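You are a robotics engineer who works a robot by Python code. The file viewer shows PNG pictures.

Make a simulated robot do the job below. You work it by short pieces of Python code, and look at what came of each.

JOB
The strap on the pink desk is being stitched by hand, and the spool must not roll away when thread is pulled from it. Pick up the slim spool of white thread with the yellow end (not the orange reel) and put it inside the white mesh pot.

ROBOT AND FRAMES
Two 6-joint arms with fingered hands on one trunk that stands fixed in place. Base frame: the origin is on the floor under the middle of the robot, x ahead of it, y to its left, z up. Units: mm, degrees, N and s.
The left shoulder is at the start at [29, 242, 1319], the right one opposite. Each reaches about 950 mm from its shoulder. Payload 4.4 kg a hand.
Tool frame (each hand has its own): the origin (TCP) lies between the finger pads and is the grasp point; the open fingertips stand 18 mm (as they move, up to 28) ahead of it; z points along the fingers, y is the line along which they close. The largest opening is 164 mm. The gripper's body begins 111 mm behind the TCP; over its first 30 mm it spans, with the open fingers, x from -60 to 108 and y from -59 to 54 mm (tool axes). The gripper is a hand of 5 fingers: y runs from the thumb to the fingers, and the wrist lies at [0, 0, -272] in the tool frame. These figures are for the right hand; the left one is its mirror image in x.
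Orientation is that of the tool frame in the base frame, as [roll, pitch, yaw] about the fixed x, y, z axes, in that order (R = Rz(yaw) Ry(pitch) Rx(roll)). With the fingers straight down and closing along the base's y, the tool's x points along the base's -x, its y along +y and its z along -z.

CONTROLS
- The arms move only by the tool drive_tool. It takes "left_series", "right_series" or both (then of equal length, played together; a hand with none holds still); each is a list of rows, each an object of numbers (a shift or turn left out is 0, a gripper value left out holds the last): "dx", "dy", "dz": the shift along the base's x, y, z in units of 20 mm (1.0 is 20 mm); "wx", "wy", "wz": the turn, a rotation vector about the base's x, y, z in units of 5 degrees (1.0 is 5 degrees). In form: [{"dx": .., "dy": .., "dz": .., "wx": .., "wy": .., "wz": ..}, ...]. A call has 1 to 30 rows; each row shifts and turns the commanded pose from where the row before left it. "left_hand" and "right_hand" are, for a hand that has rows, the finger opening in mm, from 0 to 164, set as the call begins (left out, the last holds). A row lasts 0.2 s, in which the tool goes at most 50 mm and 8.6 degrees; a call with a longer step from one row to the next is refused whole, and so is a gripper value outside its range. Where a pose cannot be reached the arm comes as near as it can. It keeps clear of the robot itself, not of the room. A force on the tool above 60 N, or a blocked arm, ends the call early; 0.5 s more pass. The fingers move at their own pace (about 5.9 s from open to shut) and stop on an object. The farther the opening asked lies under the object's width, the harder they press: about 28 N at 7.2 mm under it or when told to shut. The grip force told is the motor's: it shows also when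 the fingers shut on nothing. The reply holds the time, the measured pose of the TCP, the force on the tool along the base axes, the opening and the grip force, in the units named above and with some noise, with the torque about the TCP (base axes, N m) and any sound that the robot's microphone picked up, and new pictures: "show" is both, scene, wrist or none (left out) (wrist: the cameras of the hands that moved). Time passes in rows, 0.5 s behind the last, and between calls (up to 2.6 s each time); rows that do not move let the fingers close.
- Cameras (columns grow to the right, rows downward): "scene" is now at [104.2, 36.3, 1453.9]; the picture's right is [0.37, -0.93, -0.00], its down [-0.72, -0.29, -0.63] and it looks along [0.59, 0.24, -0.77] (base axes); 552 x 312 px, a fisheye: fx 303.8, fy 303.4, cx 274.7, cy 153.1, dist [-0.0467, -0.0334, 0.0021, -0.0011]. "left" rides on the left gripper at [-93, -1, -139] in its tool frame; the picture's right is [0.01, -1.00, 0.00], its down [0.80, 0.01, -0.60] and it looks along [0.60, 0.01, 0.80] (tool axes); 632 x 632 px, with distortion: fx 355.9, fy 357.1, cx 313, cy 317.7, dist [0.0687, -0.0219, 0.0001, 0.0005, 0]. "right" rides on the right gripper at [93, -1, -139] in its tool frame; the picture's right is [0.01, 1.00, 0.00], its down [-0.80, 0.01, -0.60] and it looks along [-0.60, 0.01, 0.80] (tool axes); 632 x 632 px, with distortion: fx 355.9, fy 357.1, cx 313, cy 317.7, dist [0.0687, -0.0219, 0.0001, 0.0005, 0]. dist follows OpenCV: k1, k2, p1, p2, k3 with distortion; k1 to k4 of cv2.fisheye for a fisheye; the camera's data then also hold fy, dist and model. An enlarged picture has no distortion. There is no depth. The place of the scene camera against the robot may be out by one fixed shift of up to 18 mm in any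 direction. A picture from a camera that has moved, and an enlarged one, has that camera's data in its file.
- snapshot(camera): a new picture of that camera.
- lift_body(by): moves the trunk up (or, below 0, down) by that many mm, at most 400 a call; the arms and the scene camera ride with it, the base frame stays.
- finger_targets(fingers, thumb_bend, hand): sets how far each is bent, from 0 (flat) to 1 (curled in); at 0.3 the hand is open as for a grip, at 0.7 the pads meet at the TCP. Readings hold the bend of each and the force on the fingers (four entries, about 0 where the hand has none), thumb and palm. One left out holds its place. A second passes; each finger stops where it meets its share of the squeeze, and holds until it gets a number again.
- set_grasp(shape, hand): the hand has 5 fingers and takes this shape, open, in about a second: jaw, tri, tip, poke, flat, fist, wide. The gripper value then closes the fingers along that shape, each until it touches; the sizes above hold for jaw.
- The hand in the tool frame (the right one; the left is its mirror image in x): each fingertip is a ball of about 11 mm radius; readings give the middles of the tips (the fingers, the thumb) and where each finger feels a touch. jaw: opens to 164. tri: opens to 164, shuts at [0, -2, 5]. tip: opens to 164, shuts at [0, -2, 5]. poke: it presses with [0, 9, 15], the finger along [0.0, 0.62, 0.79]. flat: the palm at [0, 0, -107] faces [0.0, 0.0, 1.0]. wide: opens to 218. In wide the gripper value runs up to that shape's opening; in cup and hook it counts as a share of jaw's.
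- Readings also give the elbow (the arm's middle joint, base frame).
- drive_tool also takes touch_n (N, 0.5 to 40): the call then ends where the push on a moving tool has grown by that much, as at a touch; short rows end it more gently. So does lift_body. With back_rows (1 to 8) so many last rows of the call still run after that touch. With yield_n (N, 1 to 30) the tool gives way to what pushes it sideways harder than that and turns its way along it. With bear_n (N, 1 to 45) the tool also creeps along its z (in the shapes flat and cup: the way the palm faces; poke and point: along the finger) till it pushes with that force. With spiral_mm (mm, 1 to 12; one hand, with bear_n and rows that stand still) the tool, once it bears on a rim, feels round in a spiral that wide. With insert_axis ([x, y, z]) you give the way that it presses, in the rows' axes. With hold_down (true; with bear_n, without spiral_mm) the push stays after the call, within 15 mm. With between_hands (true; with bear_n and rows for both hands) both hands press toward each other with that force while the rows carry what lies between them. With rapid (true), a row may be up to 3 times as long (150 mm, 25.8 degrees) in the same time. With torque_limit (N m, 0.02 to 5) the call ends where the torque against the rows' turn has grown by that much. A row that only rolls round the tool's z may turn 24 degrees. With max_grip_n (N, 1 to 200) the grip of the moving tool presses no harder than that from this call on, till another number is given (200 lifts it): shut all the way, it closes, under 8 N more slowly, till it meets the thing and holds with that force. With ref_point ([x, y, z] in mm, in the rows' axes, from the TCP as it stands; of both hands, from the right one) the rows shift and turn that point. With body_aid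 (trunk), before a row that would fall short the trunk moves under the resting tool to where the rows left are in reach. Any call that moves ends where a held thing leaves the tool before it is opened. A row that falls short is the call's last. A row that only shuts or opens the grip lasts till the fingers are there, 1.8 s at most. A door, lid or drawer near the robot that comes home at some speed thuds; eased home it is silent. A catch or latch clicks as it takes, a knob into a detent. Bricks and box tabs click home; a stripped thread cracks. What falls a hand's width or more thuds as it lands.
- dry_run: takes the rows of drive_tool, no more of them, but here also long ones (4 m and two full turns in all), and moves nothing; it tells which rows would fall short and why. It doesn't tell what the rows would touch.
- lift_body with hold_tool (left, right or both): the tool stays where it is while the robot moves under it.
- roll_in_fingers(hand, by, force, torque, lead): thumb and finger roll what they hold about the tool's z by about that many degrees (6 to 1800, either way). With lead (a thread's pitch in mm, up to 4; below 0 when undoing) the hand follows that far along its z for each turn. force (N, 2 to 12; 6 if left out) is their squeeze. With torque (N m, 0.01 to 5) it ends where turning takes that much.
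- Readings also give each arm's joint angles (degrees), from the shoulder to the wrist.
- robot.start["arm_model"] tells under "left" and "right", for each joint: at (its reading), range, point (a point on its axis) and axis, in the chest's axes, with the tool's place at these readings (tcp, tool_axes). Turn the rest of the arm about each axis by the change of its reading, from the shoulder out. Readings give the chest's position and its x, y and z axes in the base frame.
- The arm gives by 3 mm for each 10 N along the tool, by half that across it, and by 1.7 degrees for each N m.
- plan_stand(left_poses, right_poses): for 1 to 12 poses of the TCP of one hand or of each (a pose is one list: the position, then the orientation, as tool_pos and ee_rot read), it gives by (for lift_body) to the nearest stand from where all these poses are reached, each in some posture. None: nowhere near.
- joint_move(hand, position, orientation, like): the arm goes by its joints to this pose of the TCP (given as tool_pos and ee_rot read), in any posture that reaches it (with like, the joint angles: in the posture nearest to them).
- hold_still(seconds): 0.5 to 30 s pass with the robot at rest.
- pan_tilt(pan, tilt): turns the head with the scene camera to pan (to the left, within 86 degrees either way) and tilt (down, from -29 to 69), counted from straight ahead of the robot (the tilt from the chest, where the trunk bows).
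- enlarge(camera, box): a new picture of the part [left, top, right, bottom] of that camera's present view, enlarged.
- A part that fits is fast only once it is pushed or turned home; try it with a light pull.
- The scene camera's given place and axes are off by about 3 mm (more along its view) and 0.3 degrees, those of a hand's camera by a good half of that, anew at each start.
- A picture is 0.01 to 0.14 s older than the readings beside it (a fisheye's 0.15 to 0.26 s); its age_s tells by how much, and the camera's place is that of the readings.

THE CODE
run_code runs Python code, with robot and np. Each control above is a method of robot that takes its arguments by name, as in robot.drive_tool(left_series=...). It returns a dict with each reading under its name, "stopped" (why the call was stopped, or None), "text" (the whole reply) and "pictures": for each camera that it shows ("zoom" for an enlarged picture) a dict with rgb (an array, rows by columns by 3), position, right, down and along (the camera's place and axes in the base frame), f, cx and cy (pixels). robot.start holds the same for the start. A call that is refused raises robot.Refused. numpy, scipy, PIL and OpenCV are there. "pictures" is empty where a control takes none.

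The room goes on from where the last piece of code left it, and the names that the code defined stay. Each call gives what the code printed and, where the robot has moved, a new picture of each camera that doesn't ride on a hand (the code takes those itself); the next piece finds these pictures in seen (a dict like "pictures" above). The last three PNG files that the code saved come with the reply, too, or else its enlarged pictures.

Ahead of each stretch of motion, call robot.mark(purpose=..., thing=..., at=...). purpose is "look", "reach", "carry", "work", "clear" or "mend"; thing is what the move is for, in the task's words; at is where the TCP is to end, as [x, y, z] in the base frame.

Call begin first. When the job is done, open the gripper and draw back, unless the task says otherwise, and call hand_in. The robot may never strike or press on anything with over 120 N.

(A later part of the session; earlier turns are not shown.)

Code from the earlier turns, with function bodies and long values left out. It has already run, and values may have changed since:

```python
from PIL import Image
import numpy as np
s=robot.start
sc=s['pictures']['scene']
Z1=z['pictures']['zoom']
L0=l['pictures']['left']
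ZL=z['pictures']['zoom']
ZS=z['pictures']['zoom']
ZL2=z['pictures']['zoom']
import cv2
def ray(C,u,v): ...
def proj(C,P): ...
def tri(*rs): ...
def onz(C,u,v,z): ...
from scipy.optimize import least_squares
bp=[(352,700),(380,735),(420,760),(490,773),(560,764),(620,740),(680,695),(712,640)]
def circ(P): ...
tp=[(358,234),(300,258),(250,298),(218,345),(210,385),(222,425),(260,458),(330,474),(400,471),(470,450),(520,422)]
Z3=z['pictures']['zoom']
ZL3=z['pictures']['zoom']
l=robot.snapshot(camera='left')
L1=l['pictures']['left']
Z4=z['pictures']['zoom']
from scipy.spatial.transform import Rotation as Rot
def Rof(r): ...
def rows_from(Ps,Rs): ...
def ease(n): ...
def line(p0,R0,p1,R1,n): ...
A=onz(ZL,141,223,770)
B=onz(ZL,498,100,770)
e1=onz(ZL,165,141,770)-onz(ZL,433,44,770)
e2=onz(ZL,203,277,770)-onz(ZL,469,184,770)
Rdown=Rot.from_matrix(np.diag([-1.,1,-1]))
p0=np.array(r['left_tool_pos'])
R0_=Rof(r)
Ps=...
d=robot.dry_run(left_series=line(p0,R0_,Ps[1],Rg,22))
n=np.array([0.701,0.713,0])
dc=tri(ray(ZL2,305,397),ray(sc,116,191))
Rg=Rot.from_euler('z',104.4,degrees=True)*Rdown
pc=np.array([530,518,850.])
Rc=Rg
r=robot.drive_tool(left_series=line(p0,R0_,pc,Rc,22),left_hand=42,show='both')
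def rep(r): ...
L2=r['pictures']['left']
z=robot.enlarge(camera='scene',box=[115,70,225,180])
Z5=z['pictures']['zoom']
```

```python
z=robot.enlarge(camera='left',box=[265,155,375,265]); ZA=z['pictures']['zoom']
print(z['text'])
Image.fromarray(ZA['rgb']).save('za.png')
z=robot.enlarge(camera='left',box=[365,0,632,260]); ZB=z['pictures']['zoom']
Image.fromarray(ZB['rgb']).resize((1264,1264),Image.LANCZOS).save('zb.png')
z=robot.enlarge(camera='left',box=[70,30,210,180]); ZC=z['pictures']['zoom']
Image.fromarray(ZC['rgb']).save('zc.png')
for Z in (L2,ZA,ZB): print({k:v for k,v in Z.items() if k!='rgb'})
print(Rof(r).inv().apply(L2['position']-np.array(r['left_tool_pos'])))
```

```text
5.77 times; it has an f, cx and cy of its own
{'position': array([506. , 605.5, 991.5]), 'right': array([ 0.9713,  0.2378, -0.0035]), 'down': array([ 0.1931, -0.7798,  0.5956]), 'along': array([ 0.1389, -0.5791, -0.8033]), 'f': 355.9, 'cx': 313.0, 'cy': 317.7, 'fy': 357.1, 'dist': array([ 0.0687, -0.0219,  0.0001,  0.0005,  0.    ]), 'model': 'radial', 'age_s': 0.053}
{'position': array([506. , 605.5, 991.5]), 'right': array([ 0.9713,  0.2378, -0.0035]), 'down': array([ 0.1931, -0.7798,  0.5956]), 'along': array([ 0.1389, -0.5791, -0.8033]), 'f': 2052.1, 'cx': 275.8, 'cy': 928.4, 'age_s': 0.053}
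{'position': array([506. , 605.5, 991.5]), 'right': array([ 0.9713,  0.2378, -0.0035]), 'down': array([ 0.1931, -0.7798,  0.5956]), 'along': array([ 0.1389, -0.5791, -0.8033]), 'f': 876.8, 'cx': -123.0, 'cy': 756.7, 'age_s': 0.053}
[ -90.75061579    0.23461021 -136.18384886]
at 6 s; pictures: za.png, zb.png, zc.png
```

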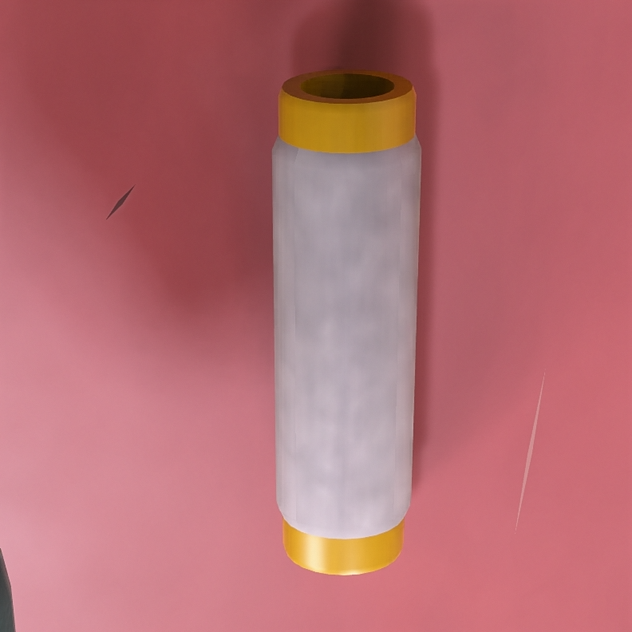

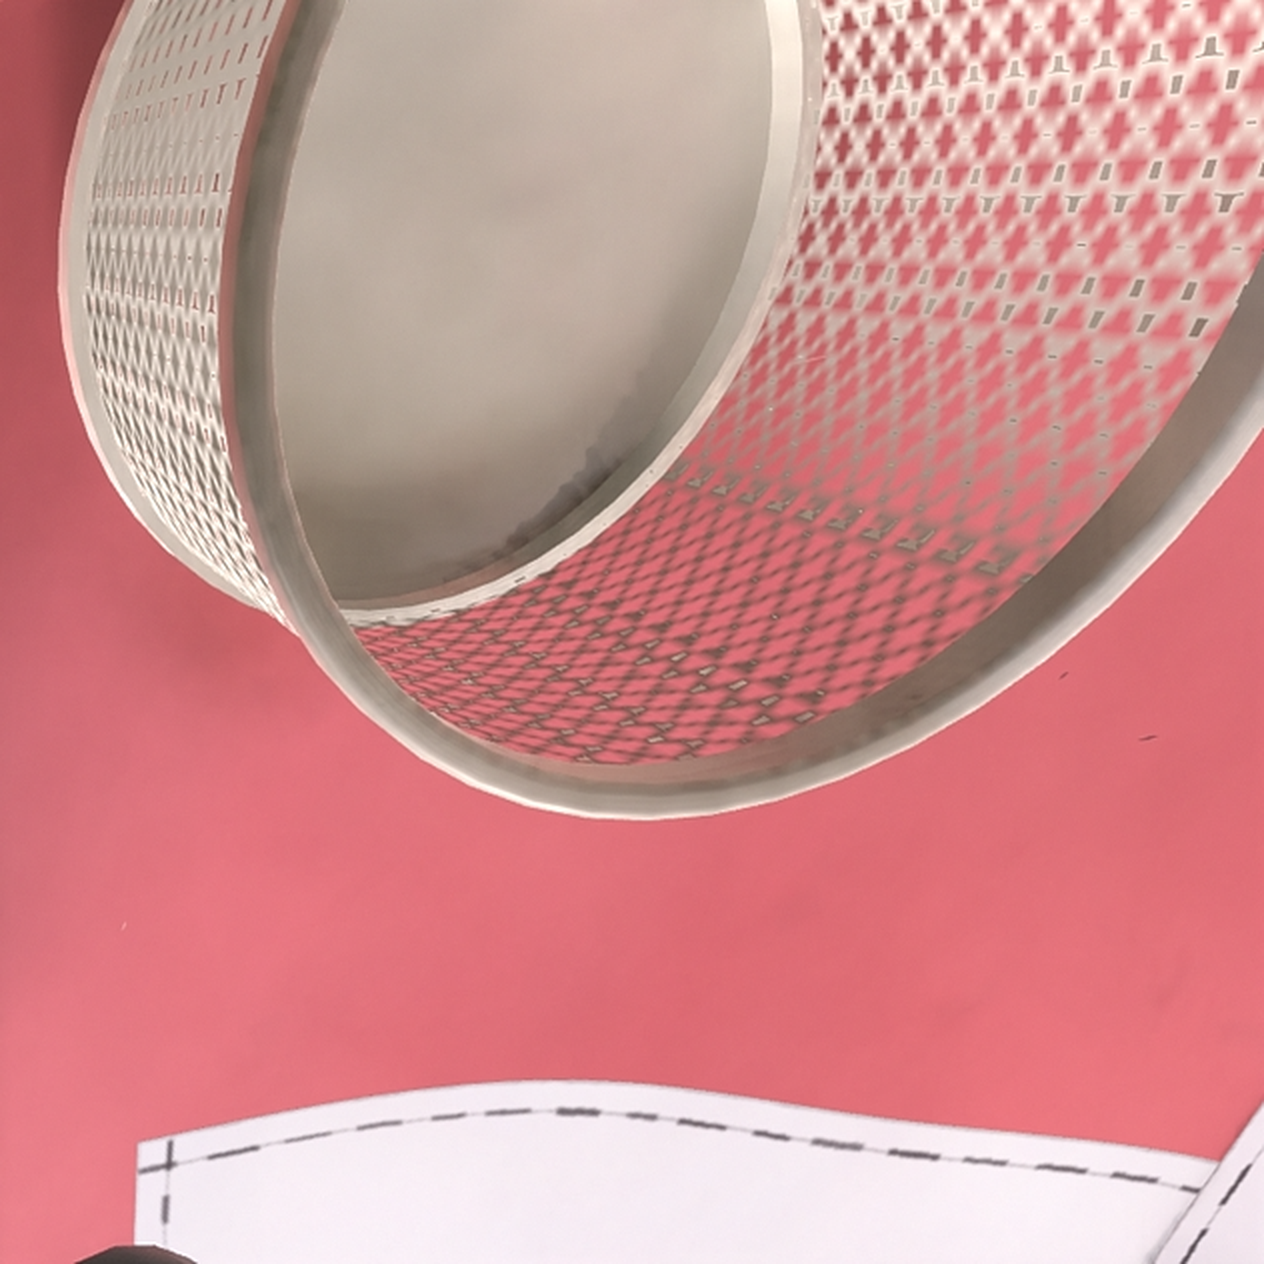

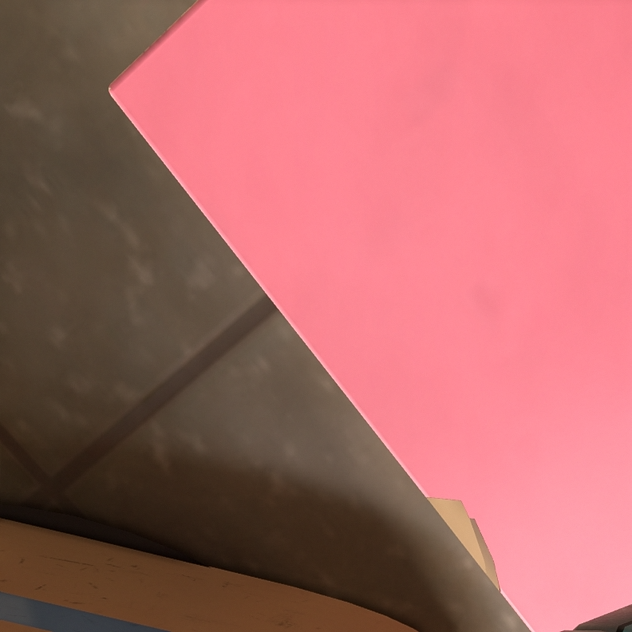

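```python
print('scratch',tri(ray(ZL,295,395.5),ray(ZA,120.5,202.5)))
print('endA',tri(ray(ZL,141,223),ray(ZA,348,86)))
print('endB',tri(ray(ZL,498,100),ray(ZA,343,549)))
print('corner',tri(ray(ZL2,349,296),ray(ZC,110,91)))
print('chip1',tri(ray(ZL2,405,228),ray(ZC,468,535)))
print(Rof(s).inv().apply(L0['position']-np.array(s['left_tool_pos'])))
for zz in (764,768,772):
    a=onz(ZA,348,86,zz);b=onz(ZA,343,549,zz);print(zz,a.round(1),b.round(1),((a+b)/2).round(1),np.linalg.norm(a-b),np.degrees(np.arctan2(*(a-b)[1::-1])),np.linalg.norm(onz(ZA,273,300,zz)-onz(ZA,418,300,zz)))
rimB=[(285,0),(240,130),(220,280),(222,420),(250,550),(300,637),(400,745),(500,798),(630,820),(780,799),(900,750),(1050,657),(1180,535),(1262,430)]
rimL=[(0,0),(60,45),(130,78),(230,97),(300,84),(350,58),(397,5)]
for zz in (845,850,855,860,865):
    print(zz,circ(np.array([onz(ZB,u/2,v/2,zz) for u,v in rimB])),circ(np.array([onz(ZL3,u,v,zz) for u,v in rimL])))
baseB=[(110,0),(70,140),(58,280),(75,400),(125,505),(190,570),(250,606)]
baseL=[(340,103),(410,117),(480,105),(540,60),(573,5)]
for zz in (756,760,764):
    print(zz,circ(np.array([onz(ZB,u/2,v/2,zz) for u,v in baseB])),circ(np.array([onz(ZL3,u,v,zz) for u,v in baseL])))
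```

```text
scratch (array([503. , 526.1, 741.9]), [array([ 2.2,  0.2, -0.1]), array([-2.2, -0.2,  0.1])])
endA (array([525.6, 547.6, 751.1]), [array([2. , 0.4, 0.1]), array([-2. , -0.4, -0.1])])
endB (array([539.6, 492.1, 749.9]), [array([2.1, 0.5, 0.1]), array([-2.1, -0.5, -0.1])])
corner (array([381.9, 572.4, 734.7]), [array([ 1.6, -0.8, -0.6]), array([-1.6,  0.8,  0.6])])
chip1 (array([429.7, 526.7, 735.9]), [array([ 1.9, -0.4, -0.4]), array([-1.9,  0.4,  0.4])])
[ -90.52126226   -2.98327293 -138.71182776]
764 [526.4 551.1 764. ] [539.6 499.1 764. ] [533.  525.1 764. ] 53.627691019945864 104.31138175502558 16.30448475948072
768 [526. 552. 768.] [539. 501. 768.] [532.5 526.5 768. ] 52.684786562452445 104.31138175502576 16.01781249997335
772 [525.6 553.  772. ] [538.4 502.9 772. ] [532.  527.9 772. ] 51.741882104958854 104.31138175502574 15.73114024046609
845 (array([574. , 621.8,  38.8]), np.float64(0.34)) (array([577.8, 619.4,  44.1]), np.float64(0.2))
850 (array([571.7, 621.2,  37.5]), np.float64(0.33)) (array([577. , 617.4,  43.4]), np.float64(0.2))
855 (array([569.4, 620.7,  36.1]), np.float64(0.32)) (array([576.1, 615.4,  42.8]), np.float64(0.19))
860 (array([567.1, 620.1,  34.8]), np.float64(0.31)) (array([575.3, 613.4,  42.1]), np.float64(0.19))
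865 (array([564.8, 619.6,  33.5]), np.float64(0.3)) (array([574.4, 611.5,  41.4]), np.float64(0.19))
756 (array([576.7, 623.2,  40.9]), np.float64(0.24)) (array([575.2, 619.6,  41.7]), np.float64(0.15))
760 (array([575.5, 622.9,  40.2]), np.float64(0.23)) (array([574.7, 618.3,  41.3]), np.float64(0.14))
764 (array([574.3, 622.6,  39.5]), np.float64(0.23)) (array([574.2, 617.1,  40.9]), np.float64(0.14))
at 6 s; pictures: none, as the robot has not moved
```

```python
print(L0['position'],L1['position'])
def mod(C,dp,dr):
    D=dict(C);M=np.c_[C['right'],C['down'],C['along']]
    M2=M@Rot.from_rotvec(np.radians(dr)).as_matrix()
    D['position']=np.array(C['position'])+M@dp;D['right'],D['down'],D['along']=M2.T;return D
obs={'scr':[(ZL,295,395.5),(ZA,120.5,202.5),(ZS,353,498.5)],
 'A':[(ZL,141,223),(ZA,348,86),(ZS,333.5,435.5)],
 'B':[(ZL,498,100),(ZA,343,549),(ZS,461.5,448)],
 'cor':[(ZL2,349,296),(ZC,110,91),(Z1,134,521)],
 'chip':[(ZL2,405,228),(ZC,468,535),(Z1,235,486)],
 'cloth':[(ZB,170/2,1163/2),(ZS,1010/2,735/2)],
 'sp1':[(ZB,1148/2,738/2),(ZS,922/2,346/2)],'sp2':[(ZB,1064/2,676/2),(ZS,875/2,383/2)]}
names=list(obs)
def cam(C,x):
    if C is ZS or C is Z1: return mod(C,x[6:9],x[9:12])
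    D=mod(C,x[0:3],x[3:6])
    if C is ZA or C is ZB or C is ZC: D['position']=D['position']+x[17:20]
    return D
def res(x):
    zd=x[12];out=[x[0:3]/1.7,x[3:6]/.17,x[6:9]/9,x[9:12]/.3,x[17:20]/1.0]
    for k in names:
        zz=zd+(8.7 if k in 'AB' else 1 if k=='cloth' else 0)
        P=np.array([onz(cam(C,x),u,v,zz)[:2] for C,u,v in obs[k]])
        out.append(((P-P.mean(0))/(1.0 if k in('chip','A','B') else .5)).ravel())
    for C,pts,k,zz in ((ZB,rimB,2,zd+x[16]-1),(ZL3,rimL,1,zd+x[16]-1),(ZB,baseB,2,zd+2),(ZL3,baseL,1,zd+2),(ZS,bp,2,zd+1),(ZS,tp[:5],2,zd+x[16]-1)):
        P=np.array([onz(cam(C,x),u/k,v/k,zz)[:2] for u,v in pts])
        out.append((np.linalg.norm(P-x[13:15],axis=1)-x[15])/1.0)
    return np.concatenate(out)
x0=np.zeros(20);x0[12:17]=[745,577,623,42,98]
f=least_squares(res,x0);sd=np.sqrt(np.diag(np.linalg.inv(f.jac.T@f.jac)))
print(f.x.round(2),sd.round(2),f.cost,len(f.fun));X=f.x
a=onz(cam(ZA,X),348,86,X[12]+8.7);b=onz(cam(ZA,X),343,549,X[12]+8.7);print(a,b,(a+b)/2,np.linalg.norm(a-b))
tips=Rof(r).apply(np.array(r['left_fingertips']))+r['left_tool_pos']
im=L2['rgb'].copy()
for t,p in zip(tips,proj(L2,tips)):
    cv2.circle(im,tuple(int(round(q)) for q in p),int(356*11/np.dot(t-L2['position'],L2['along'])),(255,255,0),1)
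Image.fromarray(im[120:420,150:450]).resize((900,900),Image.LANCZOS).save('tips.png')
```

```text
[ 521.3  487.5 1178.8] [ 521.2  487.4 1178.3]
[-6.8000e-01 -1.4600e+00 -1.3800e+00  2.0000e-02 -1.0000e-01 -5.0000e-02
  2.5000e+00  5.6000e+00  3.6000e+00 -2.3000e-01  2.1000e-01 -1.4000e-01
  7.3945e+02  5.7804e+02  6.2529e+02  4.2060e+01  9.4400e+01 -4.1000e-01
  1.7000e-01  2.6000e-01] [0.92 1.27 1.45 0.12 0.13 0.14 4.28 3.96 5.37 0.19 0.22 0.18 3.11 1.24
 1.04 0.67 1.39 0.95 0.95 0.94] 9.094241384612385 103
[525.78049343 549.08294506 748.15217017] [539.96422464 493.39663868 748.15217017] [532.87235903 521.23979187 748.15217017] 57.46427542416866
at 6 s; pictures: tips.png
```

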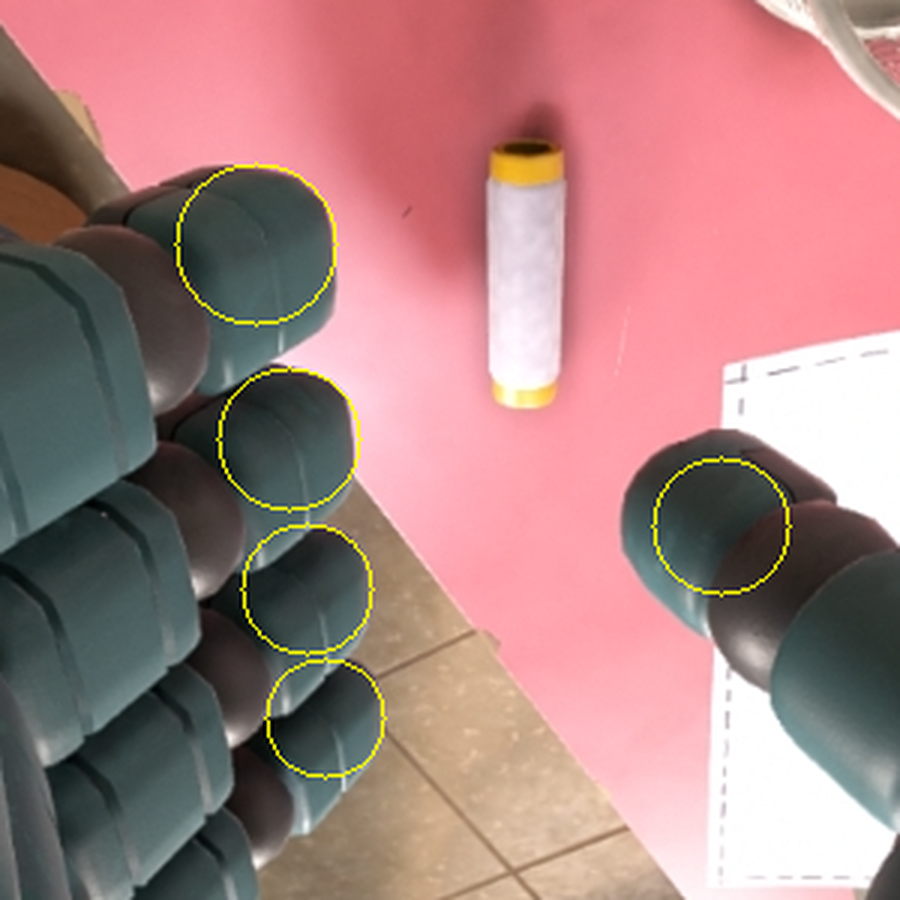

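```python
def go(delta,n,rot=None,**kw):
    R1=Rot.identity() if rot is None else rot
    return robot.drive_tool(left_series=line(np.zeros(3),Rot.identity(),np.array(delta,float),R1,n),**kw)
robot.mark(purpose='reach',thing='slim spool of white thread',at=[533,521,758])
r=go([4.3,3.4,-82],8,left_hand=36,show='wrist');rep(r)
L3=r['pictures']['left'];Image.fromarray(L3['rgb']).save('l3.png')
print(L3['position'],Rof(r).inv().apply(L3['position']-np.array(r['left_tool_pos'])))
z=robot.enlarge(camera='left',box=[225,180,405,360]); ZD=z['pictures']['zoom']
Image.fromarray(ZD['rgb']).save('zd.png')
print(proj(mod(ZD,X[:3],X[3:6]),np.array([a,b])))
```

```text
stopped None
time_s 8.4
left_tool_pos [531.9, 519.3, 769.3]
left_ee_rot [179.8, 0.1, -75.5]
left_ft_force [0.8, 0.9, 0.1]
left_wrist_torque [-0.01, -0.01, 0.0]
left_finger_gap 36.2
left_gripper_force 0.1
left_shape tip
left_bend [0.61, 0.61]
left_finger forces [0.0, 0.0, 0.0, 0.1, 0.0, 0.0]
left_fingertips [[-42.6, 28.4, 5.8], [-14.0, 28.8, 5.9], [15.0, 28.8, 5.6], [42.8, 28.5, 6.3], [-0.3, -31.3, 3.0]]
left_joint angles [27.1, 36.5, 0.0, 56.8, -146.0, 88.1, 3.2]
left_elbow [211.7, 437.9, 1080.6]
left joints allow a turn about the tool's z of [170.0, -170.0]
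chest position [11.5, 2.3, 1316.3]
[510.4 610.1 908.3] [ -93.53343439   -1.43468696 -138.84281877]
[[324.35592284 154.81138041]
 [324.9817677  497.58856171]]
at 8 s; pictures: scene, l3.png, zd.png
```

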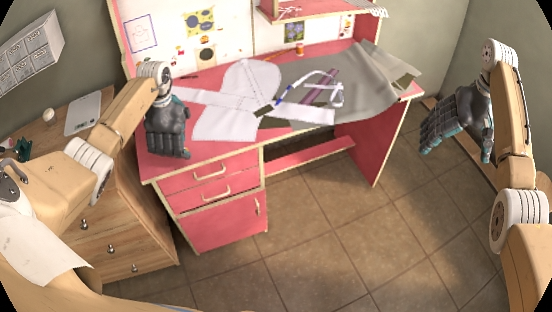

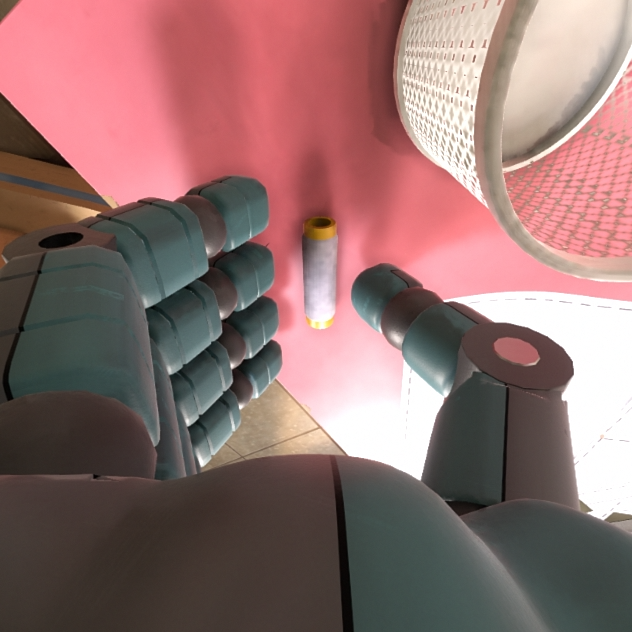

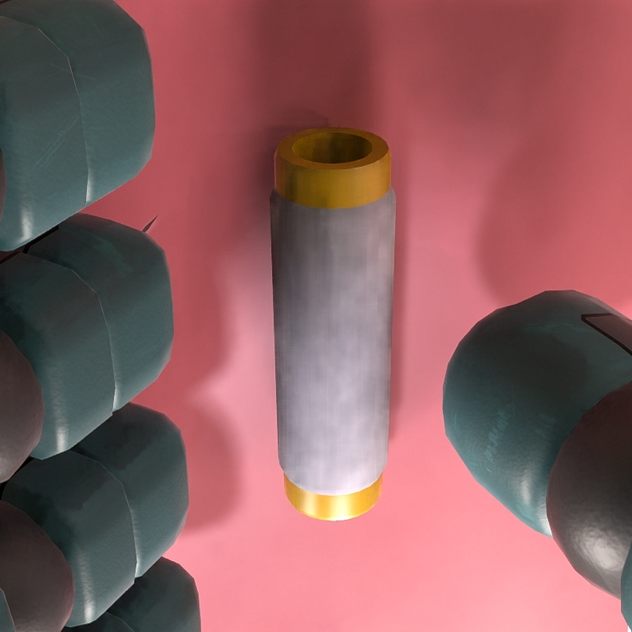

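```python
D=mod(ZD,X[:3],X[3:6])
a3=tri(ray(D,332,149),ray(cam(ZA,X),348,86),ray(cam(ZL,X),141,223));b3=tri(ray(D,333,491),ray(cam(ZA,X),343,549),ray(cam(ZL,X),498,100))
print(a3,b3);m=(a3[0]+b3[0])/2;print(m,Rof(r).inv().apply(m-np.array(r['left_tool_pos'])))
lat=Rg.apply([-1.0,-2.5,0])
rows=[dict(dx=lat[0]/40,dy=lat[1]/40,dz=-3/20)]*2+[dict(dz=-1.2/20)]*10
r=robot.drive_tool(left_series=rows,touch_n=3,show='wrist');rep(r)
L4=r['pictures']['left'];Image.fromarray(L4['rgb']).save('l4.png');print(L4['position'])
z=robot.enlarge(camera='left',box=[225,180,405,360]); ZE=z['pictures']['zoom']
Image.fromarray(ZE['rgb']).save('ze.png')
```

```text
(array([526.1, 549.2, 746.9]), [array([-0.6, -0.4,  0.1]), array([ 0.2,  0.4, -0.1]), array([ 0.3, -0. , -0. ])]) (array([540.5, 493.1, 746.3]), [array([-0.8, -0.4,  0.2]), array([ 0.3,  0.5, -0.2]), array([ 0.6, -0. ,  0. ])])
[533.3  521.15 746.6 ] [-1.40091998 -1.89784507 22.6959932 ]
stopped stopped in row 9 (left hand): the force on the tool changed by as much as was asked; the commanded pose now lies on the row's line, as far along as the tool got
time_s 10.7
left_tool_pos [535.7, 522.5, 760.4]
left_ee_rot [179.9, 0.1, -75.5]
left_ft_force [0.3, 0.3, 0.7]
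left_wrist_torque [0.02, -0.02, -0.01]
left_finger_gap 35.9
left_gripper_force 0.0
left_shape tip
left_bend [0.61, 0.61]
left_finger forces [0.0, 0.1, 0.0, 0.0, 0.2, 0.1]
left_fingertips [[-42.6, 28.4, 5.8], [-14.0, 28.8, 5.9], [15.0, 28.8, 5.6], [42.8, 28.5, 6.3], [-0.3, -31.3, 3.0]]
left_joint angles [28.0, 35.9, 0.0, 53.8, -146.6, 86.2, 2.0]
left_elbow [215.9, 432.6, 1083.8]
left joints allow a turn about the tool's z of [170.0, -170.0]
chest position [11.6, 2.3, 1316.3]
[513.6 611.7 898.7]
at 11 s; pictures: scene, l4.png, ze.png
```

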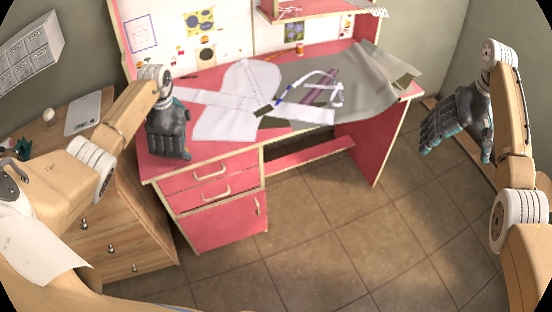

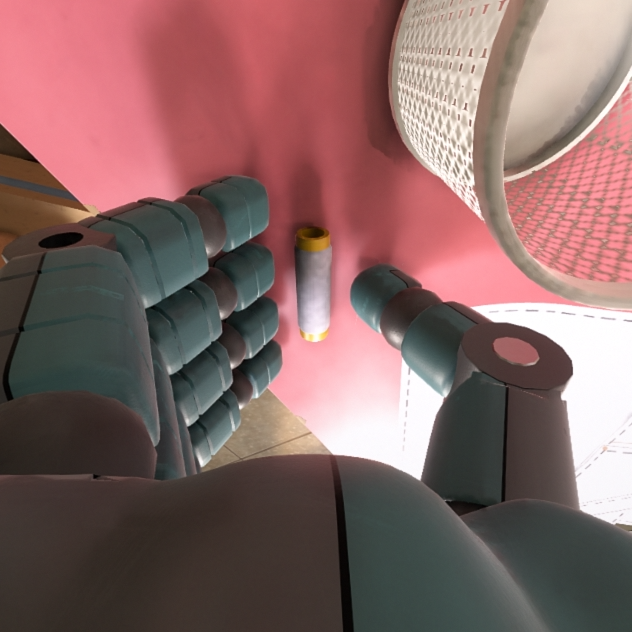

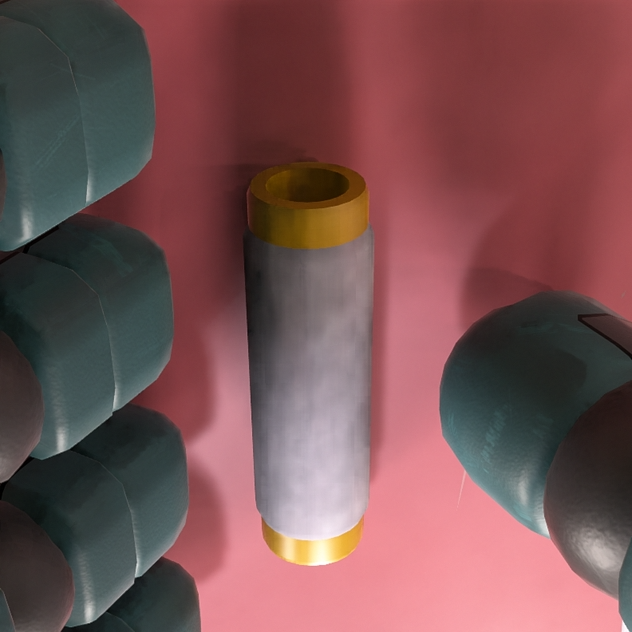

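```python
r=robot.drive_tool(left_series=[dict(dz=-0.5/20)]+[{}]*4,left_hand=0,max_grip_n=10,show='wrist');rep(r)
L5=r['pictures']['left'];Image.fromarray(L5['rgb']).save('l5.png');print(L5['position'])
z=robot.enlarge(camera='left',box=[225,180,405,360]); ZF=z['pictures']['zoom']
Image.fromarray(ZF['rgb']).save('zf.png')
```

```text
stopped None
time_s 13.9
left_tool_pos [535.6, 521.6, 760.4]
left_ee_rot [180.0, 0.1, -75.6]
left_ft_force [0.6, -0.8, 2.9]
left_mean force [0.4, 0.05, 2.85]
left_wrist_torque [0.0, -0.06, 0.02]
left_finger_gap 10.4
left_gripper_force 4.8
left_shape tip
left_bend [0.68, 0.67]
left_finger forces [0.0, 2.4, 2.4, 0.0, 6.1, 0.0]
left_fingertips [[-42.9, 14.2, 6.2], [-14.2, 15.6, 6.3], [14.5, 15.1, 5.8], [42.8, 15.3, 6.2], [0.1, -21.3, 3.7]]
left_touch [None, [-13.5, 6.2, 9.8], [13.7, 6.0, 9.2], None, [1.1, -13.8, 13.9]]
left_joint angles [28.2, 35.8, 0.0, 53.7, -146.7, 86.1, 2.0]
left_elbow [214.4, 435.1, 1082.1]
left joints allow a turn about the tool's z of [170.0, -170.0]
chest position [11.4, 2.0, 1316.3]
[513.7 609.8 899. ]
at 14 s; pictures: scene, l5.png, zf.png
```

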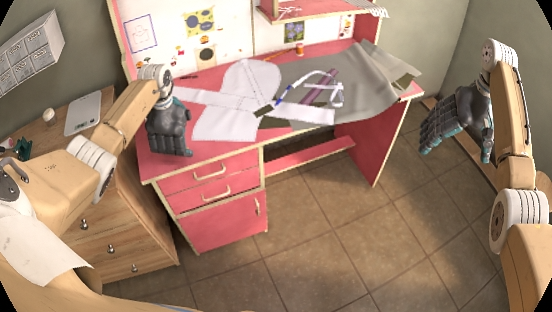

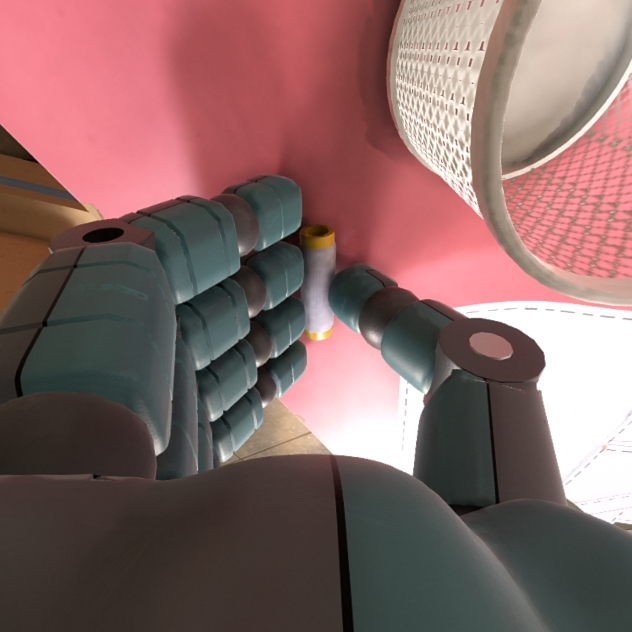

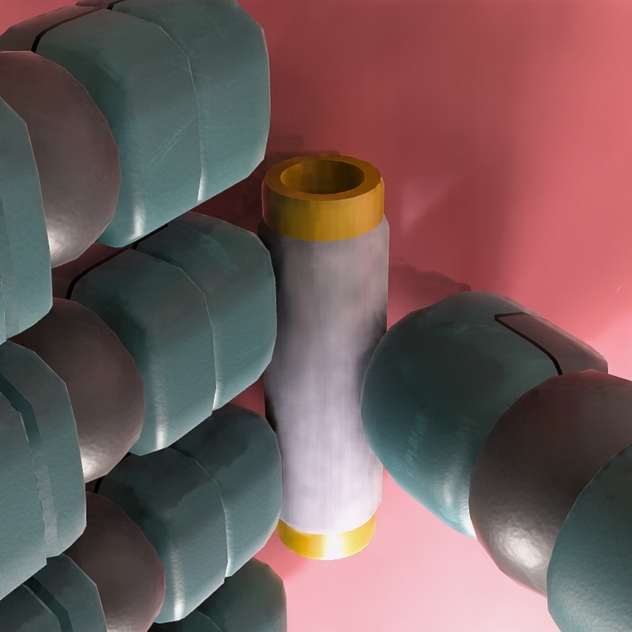

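```python
robot.mark(purpose='carry',thing='slim spool of white thread',at=[578,625,858])
r=go([0,0,22],5,show='wrist');rep(r)
L6=r['pictures']['left'];Image.fromarray(L6['rgb']).save('l6.png');print(L6['position'])
z=robot.enlarge(camera='left',box=[225,180,405,360]); ZG=z['pictures']['zoom']
Image.fromarray(ZG['rgb']).save('zg.png')
```

```text
stopped None
time_s 15.4
left_tool_pos [533.3, 521.0, 781.0]
left_ee_rot [179.9, 0.2, -75.5]
left_ft_force [-0.5, 0.4, 1.1]
left_wrist_torque [-0.01, 0.0, 0.0]
left_finger_gap 10.4
left_gripper_force 4.5
left_shape tip
left_bend [0.68, 0.67]
left_finger forces [0.0, 2.3, 2.3, 0.1, 4.1, 0.1]
left_fingertips [[-42.9, 14.2, 6.2], [-14.2, 15.6, 6.3], [14.5, 15.1, 5.8], [42.8, 15.3, 6.2], [0.1, -21.3, 3.7]]
left_touch [None, [-13.8, 5.5, 10.6], [14.0, 6.2, 9.7], None, [-0.5, -10.4, 10.2]]
left_joint angles [27.3, 37.2, 0.0, 58.1, -145.5, 89.5, 3.6]
left_elbow [211.0, 438.1, 1088.3]
left joints allow a turn about the tool's z of [170.0, -170.0]
chest position [11.6, 2.3, 1316.3]
[511.8 610.8 922. ]
at 15 s; pictures: scene, l6.png, zg.png
```

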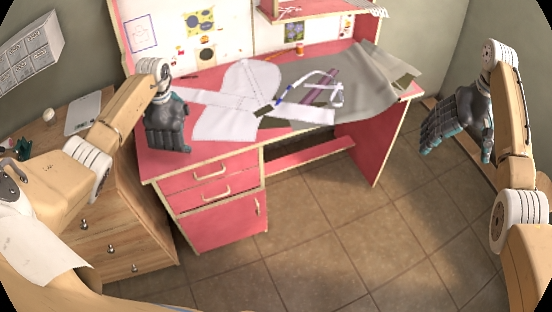

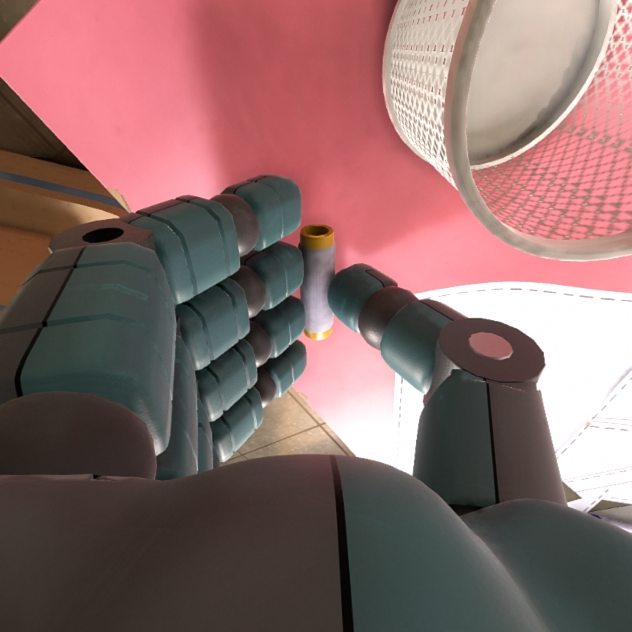

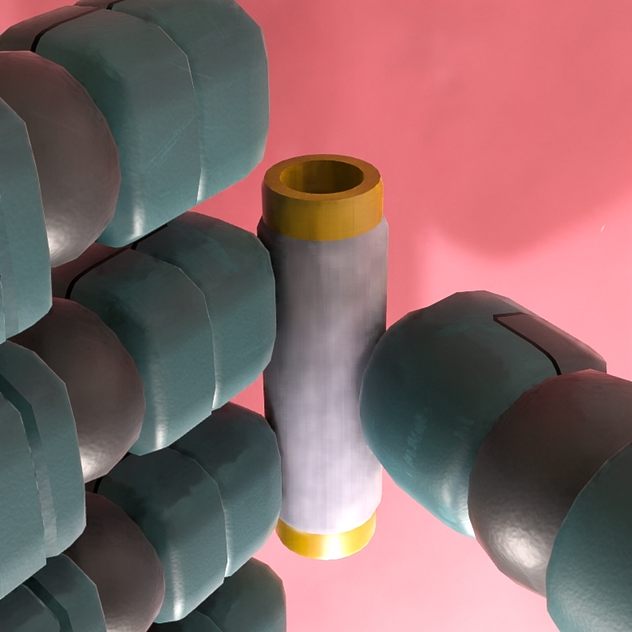

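```python
p=np.array([534.3,521.3,782.]);tgt=np.array([576,624.5,874.])
def sm(t): t=np.clip(t,0,1);return t*t*(3-2*t)
N=17;Ps=[]
for i in range(N+1):
    q=p.copy();q[:2]+=(tgt-p)[:2]*sm((i-6)/11);q[2]+=(881-p[2])*sm(i/9)+(tgt[2]-881)*sm((i-12)/5);Ps.append(q)
r=robot.drive_tool(left_series=rows_from(Ps,[Rg]*len(Ps)),show='wrist');rep(r)
L7=r['pictures']['left'];Image.fromarray(L7['rgb']).save('l7.png');print(L7['position'])
z=robot.enlarge(camera='left',box=[195,120,435,360]); ZH=z['pictures']['zoom']
Image.fromarray(ZH['rgb']).resize((1264,1264),Image.LANCZOS).save('zh.png')
z=robot.enlarge(camera='scene',box=[120,75,200,155]); Z6=z['pictures']['zoom']
Image.fromarray(Z6['rgb']).resize((1104,1104),Image.LANCZOS).save('z6.png')
```

```text
stopped None
time_s 19.3
left_tool_pos [578.9, 626.0, 873.6]
left_ee_rot [179.8, 0.1, -75.6]
left_ft_force [-0.3, -0.7, -0.3]
left_wrist_torque [-0.02, 0.02, 0.03]
left_finger_gap 10.4
left_gripper_force 5.3
left_shape tip
left_bend [0.68, 0.67]
left_finger forces [0.0, 2.1, 2.2, 0.0, 4.2, 0.0]
left_fingertips [[-42.9, 14.2, 6.2], [-14.2, 15.6, 6.3], [14.5, 15.1, 5.8], [42.8, 15.3, 6.2], [0.1, -21.3, 3.7]]
left_touch [None, [-13.8, 5.6, 9.8], [14.4, 6.0, 10.5], None, [0.1, -9.5, 9.4]]
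left_joint angles [50.2, 45.5, 0.0, 23.1, -146.4, 85.0, -14.4]
left_elbow [296.3, 451.7, 1202.9]
left joints allow a turn about the tool's z of [150.0, -190.0]
chest position [11.8, 4.0, 1316.2]
[ 558.1  716.2 1012.1]
at 19 s; pictures: scene, l7.png, zh.png, z6.png
```

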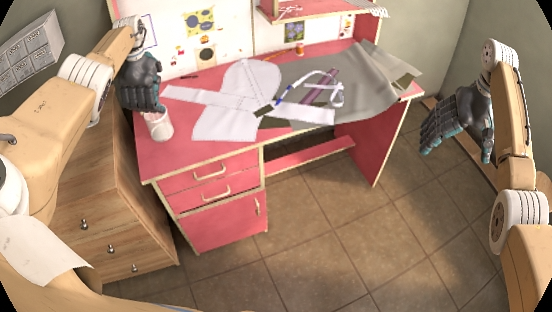

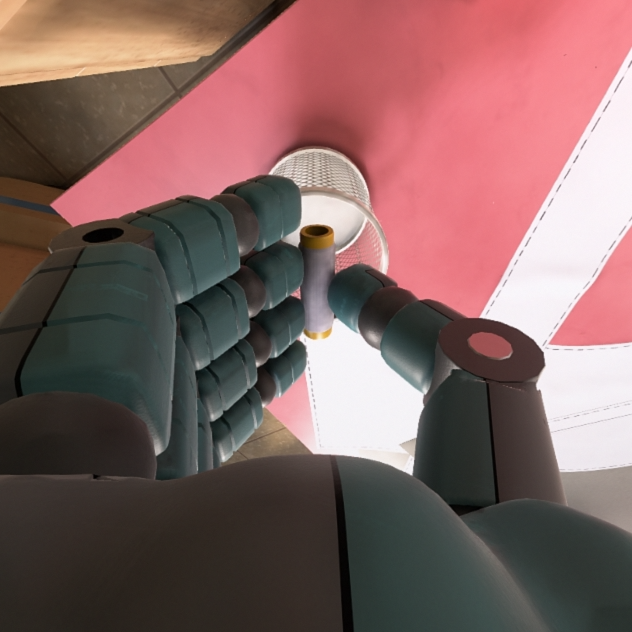

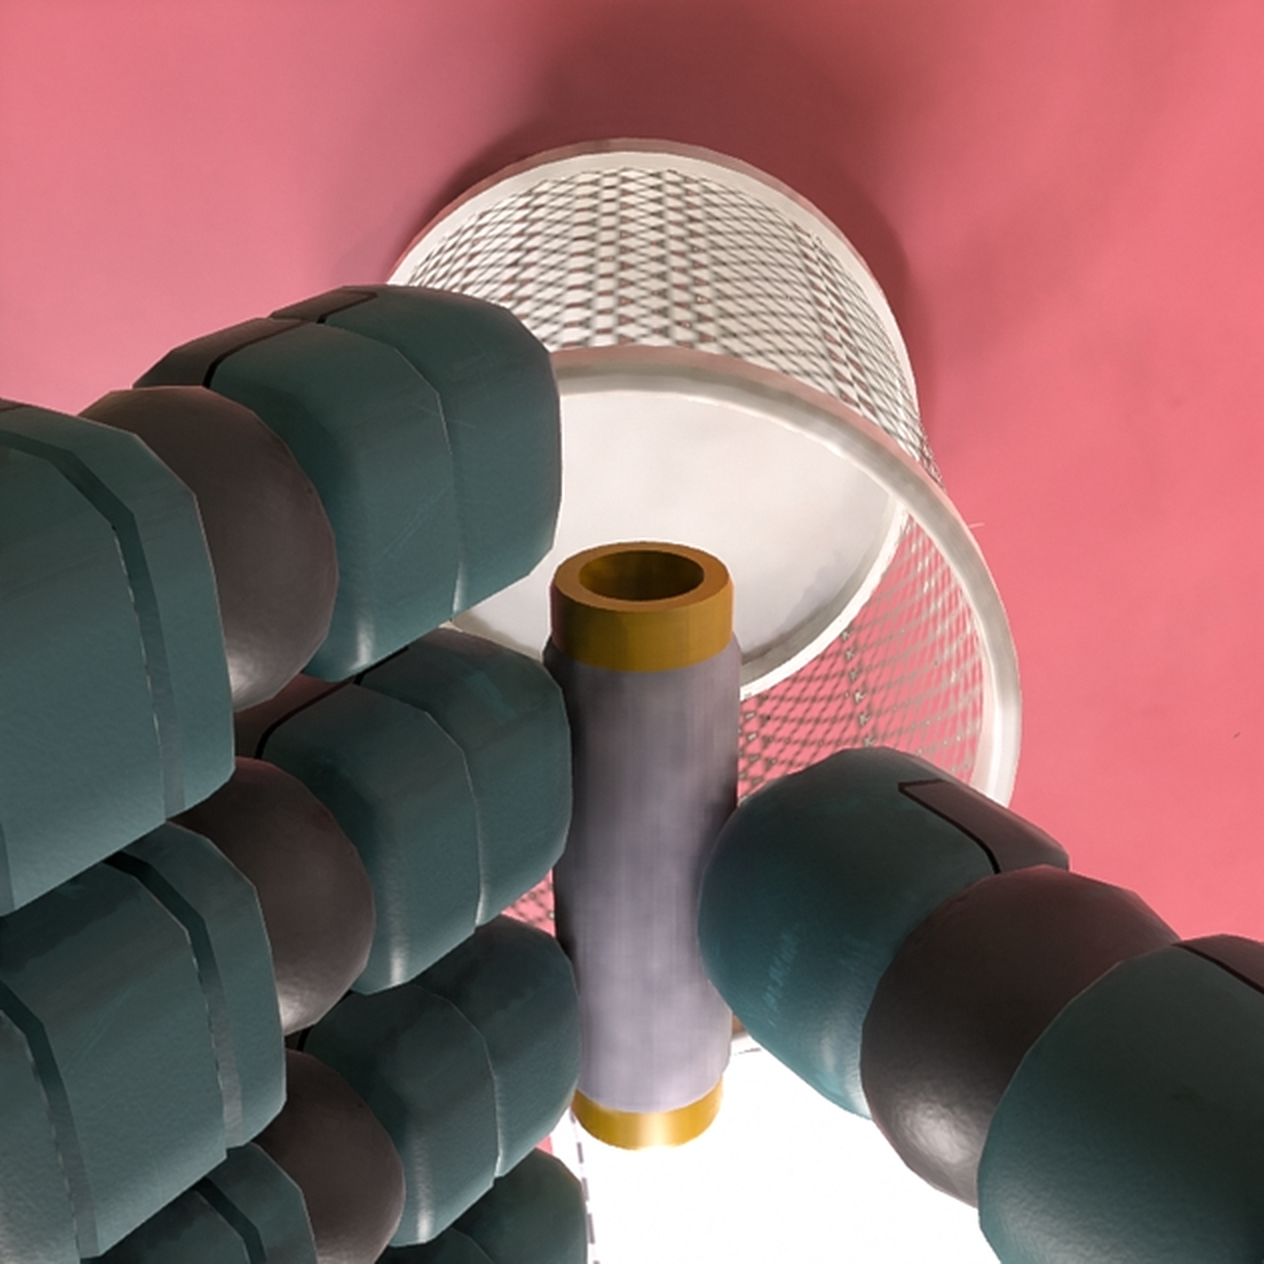

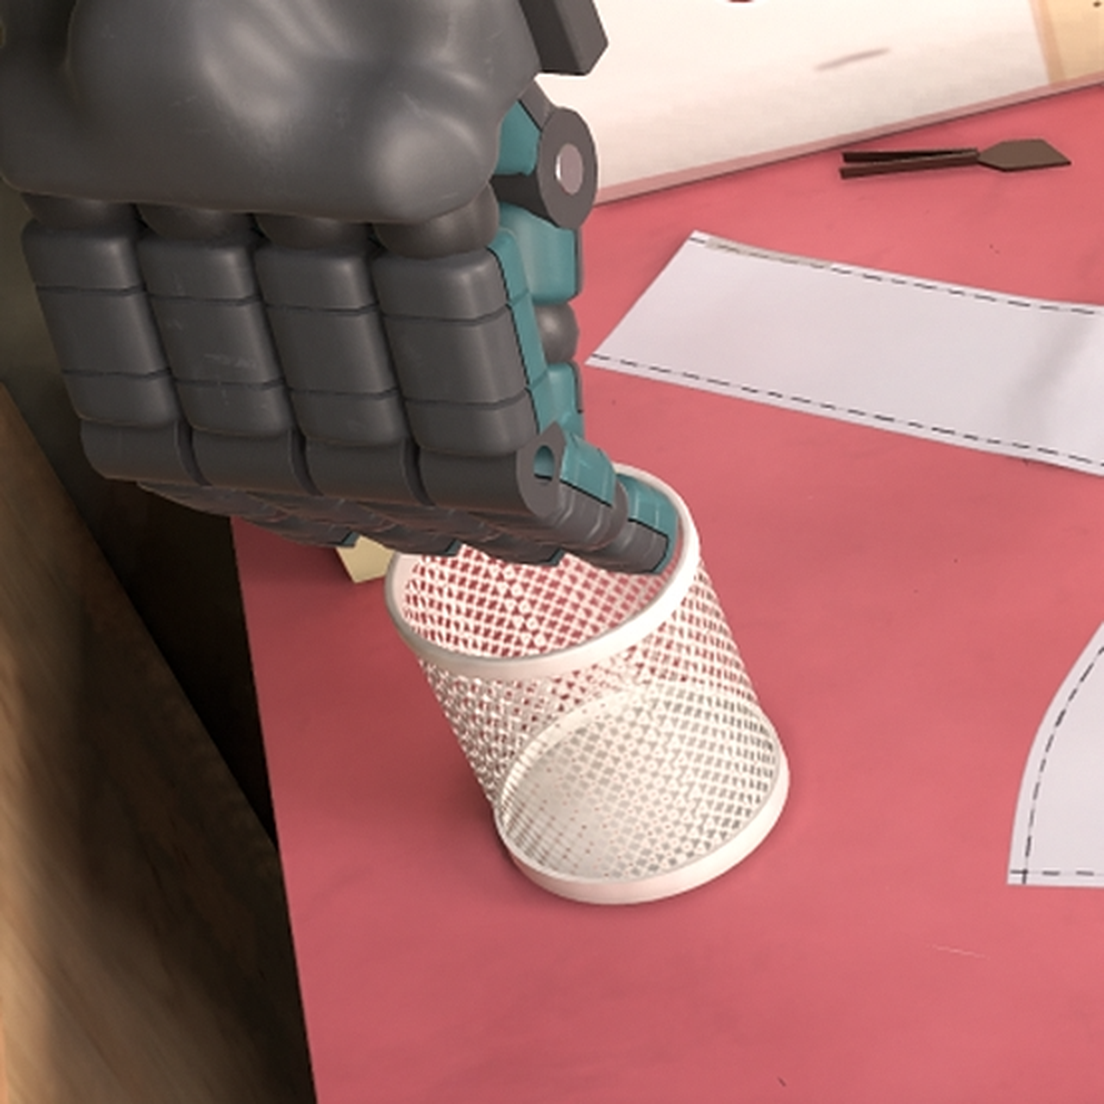

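```python
H=mod(ZH,X[:3],X[3:6]);Rt=Rof(r);pt=np.array(r['left_tool_pos'])
rimH=[(560,349),(640,345),(740,357),(830,393),(910,452),(970,528),(1008,620),(1021,710),(1010,800),(745,1047)]
baseH=[(392,272),(450,205),(530,158),(630,138),(730,156),(810,205),(875,285),(910,375)]
for zz in (828,831,834,837,840):
    c,e=circ(np.array([onz(H,u/2,v/2,zz) for u,v in rimH]));print('rim',zz,c,e,Rt.inv().apply([c[0],c[1],zz]-pt).round(1))
for zz in (738,741,744):
    c,e=circ(np.array([onz(H,u/2,v/2,zz) for u,v in baseH]));print('base',zz,c,e)
for dz in (11,13,15):
    a_=onz(H,642/2,576/2,pt[2]-dz);b_=onz(H,647/2,1102/2,pt[2]-dz);print(dz,((a_+b_)/2).round(1),np.linalg.norm(a_-b_))
```

```text
rim 828 [579.3 621.9  43.5] 0.31 [ 4.2  0.5 45.6]
rim 831 [579.  623.5  42.8] 0.31 [ 2.5  0.4 42.6]
rim 834 [578.6 625.   42.1] 0.3 [ 1.   0.4 39.6]
rim 837 [578.2 626.6  41.4] 0.3 [-0.7  0.4 36.6]
rim 840 [577.9 628.2  40.7] 0.29 [-2.3  0.3 33.6]
base 738 [579.7 624.3  41.1] 0.3
base 741 [579.4 625.4  40.6] 0.3
base 744 [579.2 626.4  40.2] 0.3
11 [580.1 628.8 862.6] 56.46271242899232
13 [580.4 627.6 860.6] 57.21690751591767
15 [580.7 626.4 858.6] 57.971102602842905
at 19 s; pictures: none, as the robot has not moved
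```

```python
r=go([-1.8,-2.3,-18],6,touch_n=2.5,show='wrist');rep(r)
L8=r['pictures']['left'];print(L8['position'])
z=robot.enlarge(camera='left',box=[195,135,435,375]); ZI=z['pictures']['zoom']
Image.fromarray(ZI['rgb']).resize((1264,1264),Image.LANCZOS).save('zi.png')
I=mod(ZI,X[:3],X[3:6])
```

```text
stopped None
time_s 21.7
left_tool_pos [576.7, 625.3, 856.4]
left_ee_rot [179.4, 0.1, -75.6]
left_ft_force [0.4, -0.5, 0.4]
left_wrist_torque [0.01, 0.02, 0.02]
left_finger_gap 10.4
left_gripper_force 4.6
left_shape tip
left_bend [0.68, 0.67]
left_finger forces [0.1, 2.2, 2.4, 0.0, 4.2, 0.0]
left_fingertips [[-42.9, 14.2, 6.2], [-14.2, 15.6, 6.3], [14.5, 15.1, 5.8], [42.8, 15.3, 6.2], [0.1, -21.3, 3.7]]
left_touch [None, [-13.6, 5.5, 10.2], [13.5, 7.1, 10.6], None, [-0.2, -9.7, 10.5]]
left_joint angles [53.1, 44.5, 0.0, 15.4, -147.7, 80.7, -16.9]
left_elbow [308.7, 443.5, 1214.7]
left joints allow a turn about the tool's z of [150.0, -190.0]
chest position [11.8, 4.1, 1316.2]
[555.9 714.8 995.8]
at 22 s; pictures: scene, zi.png
```

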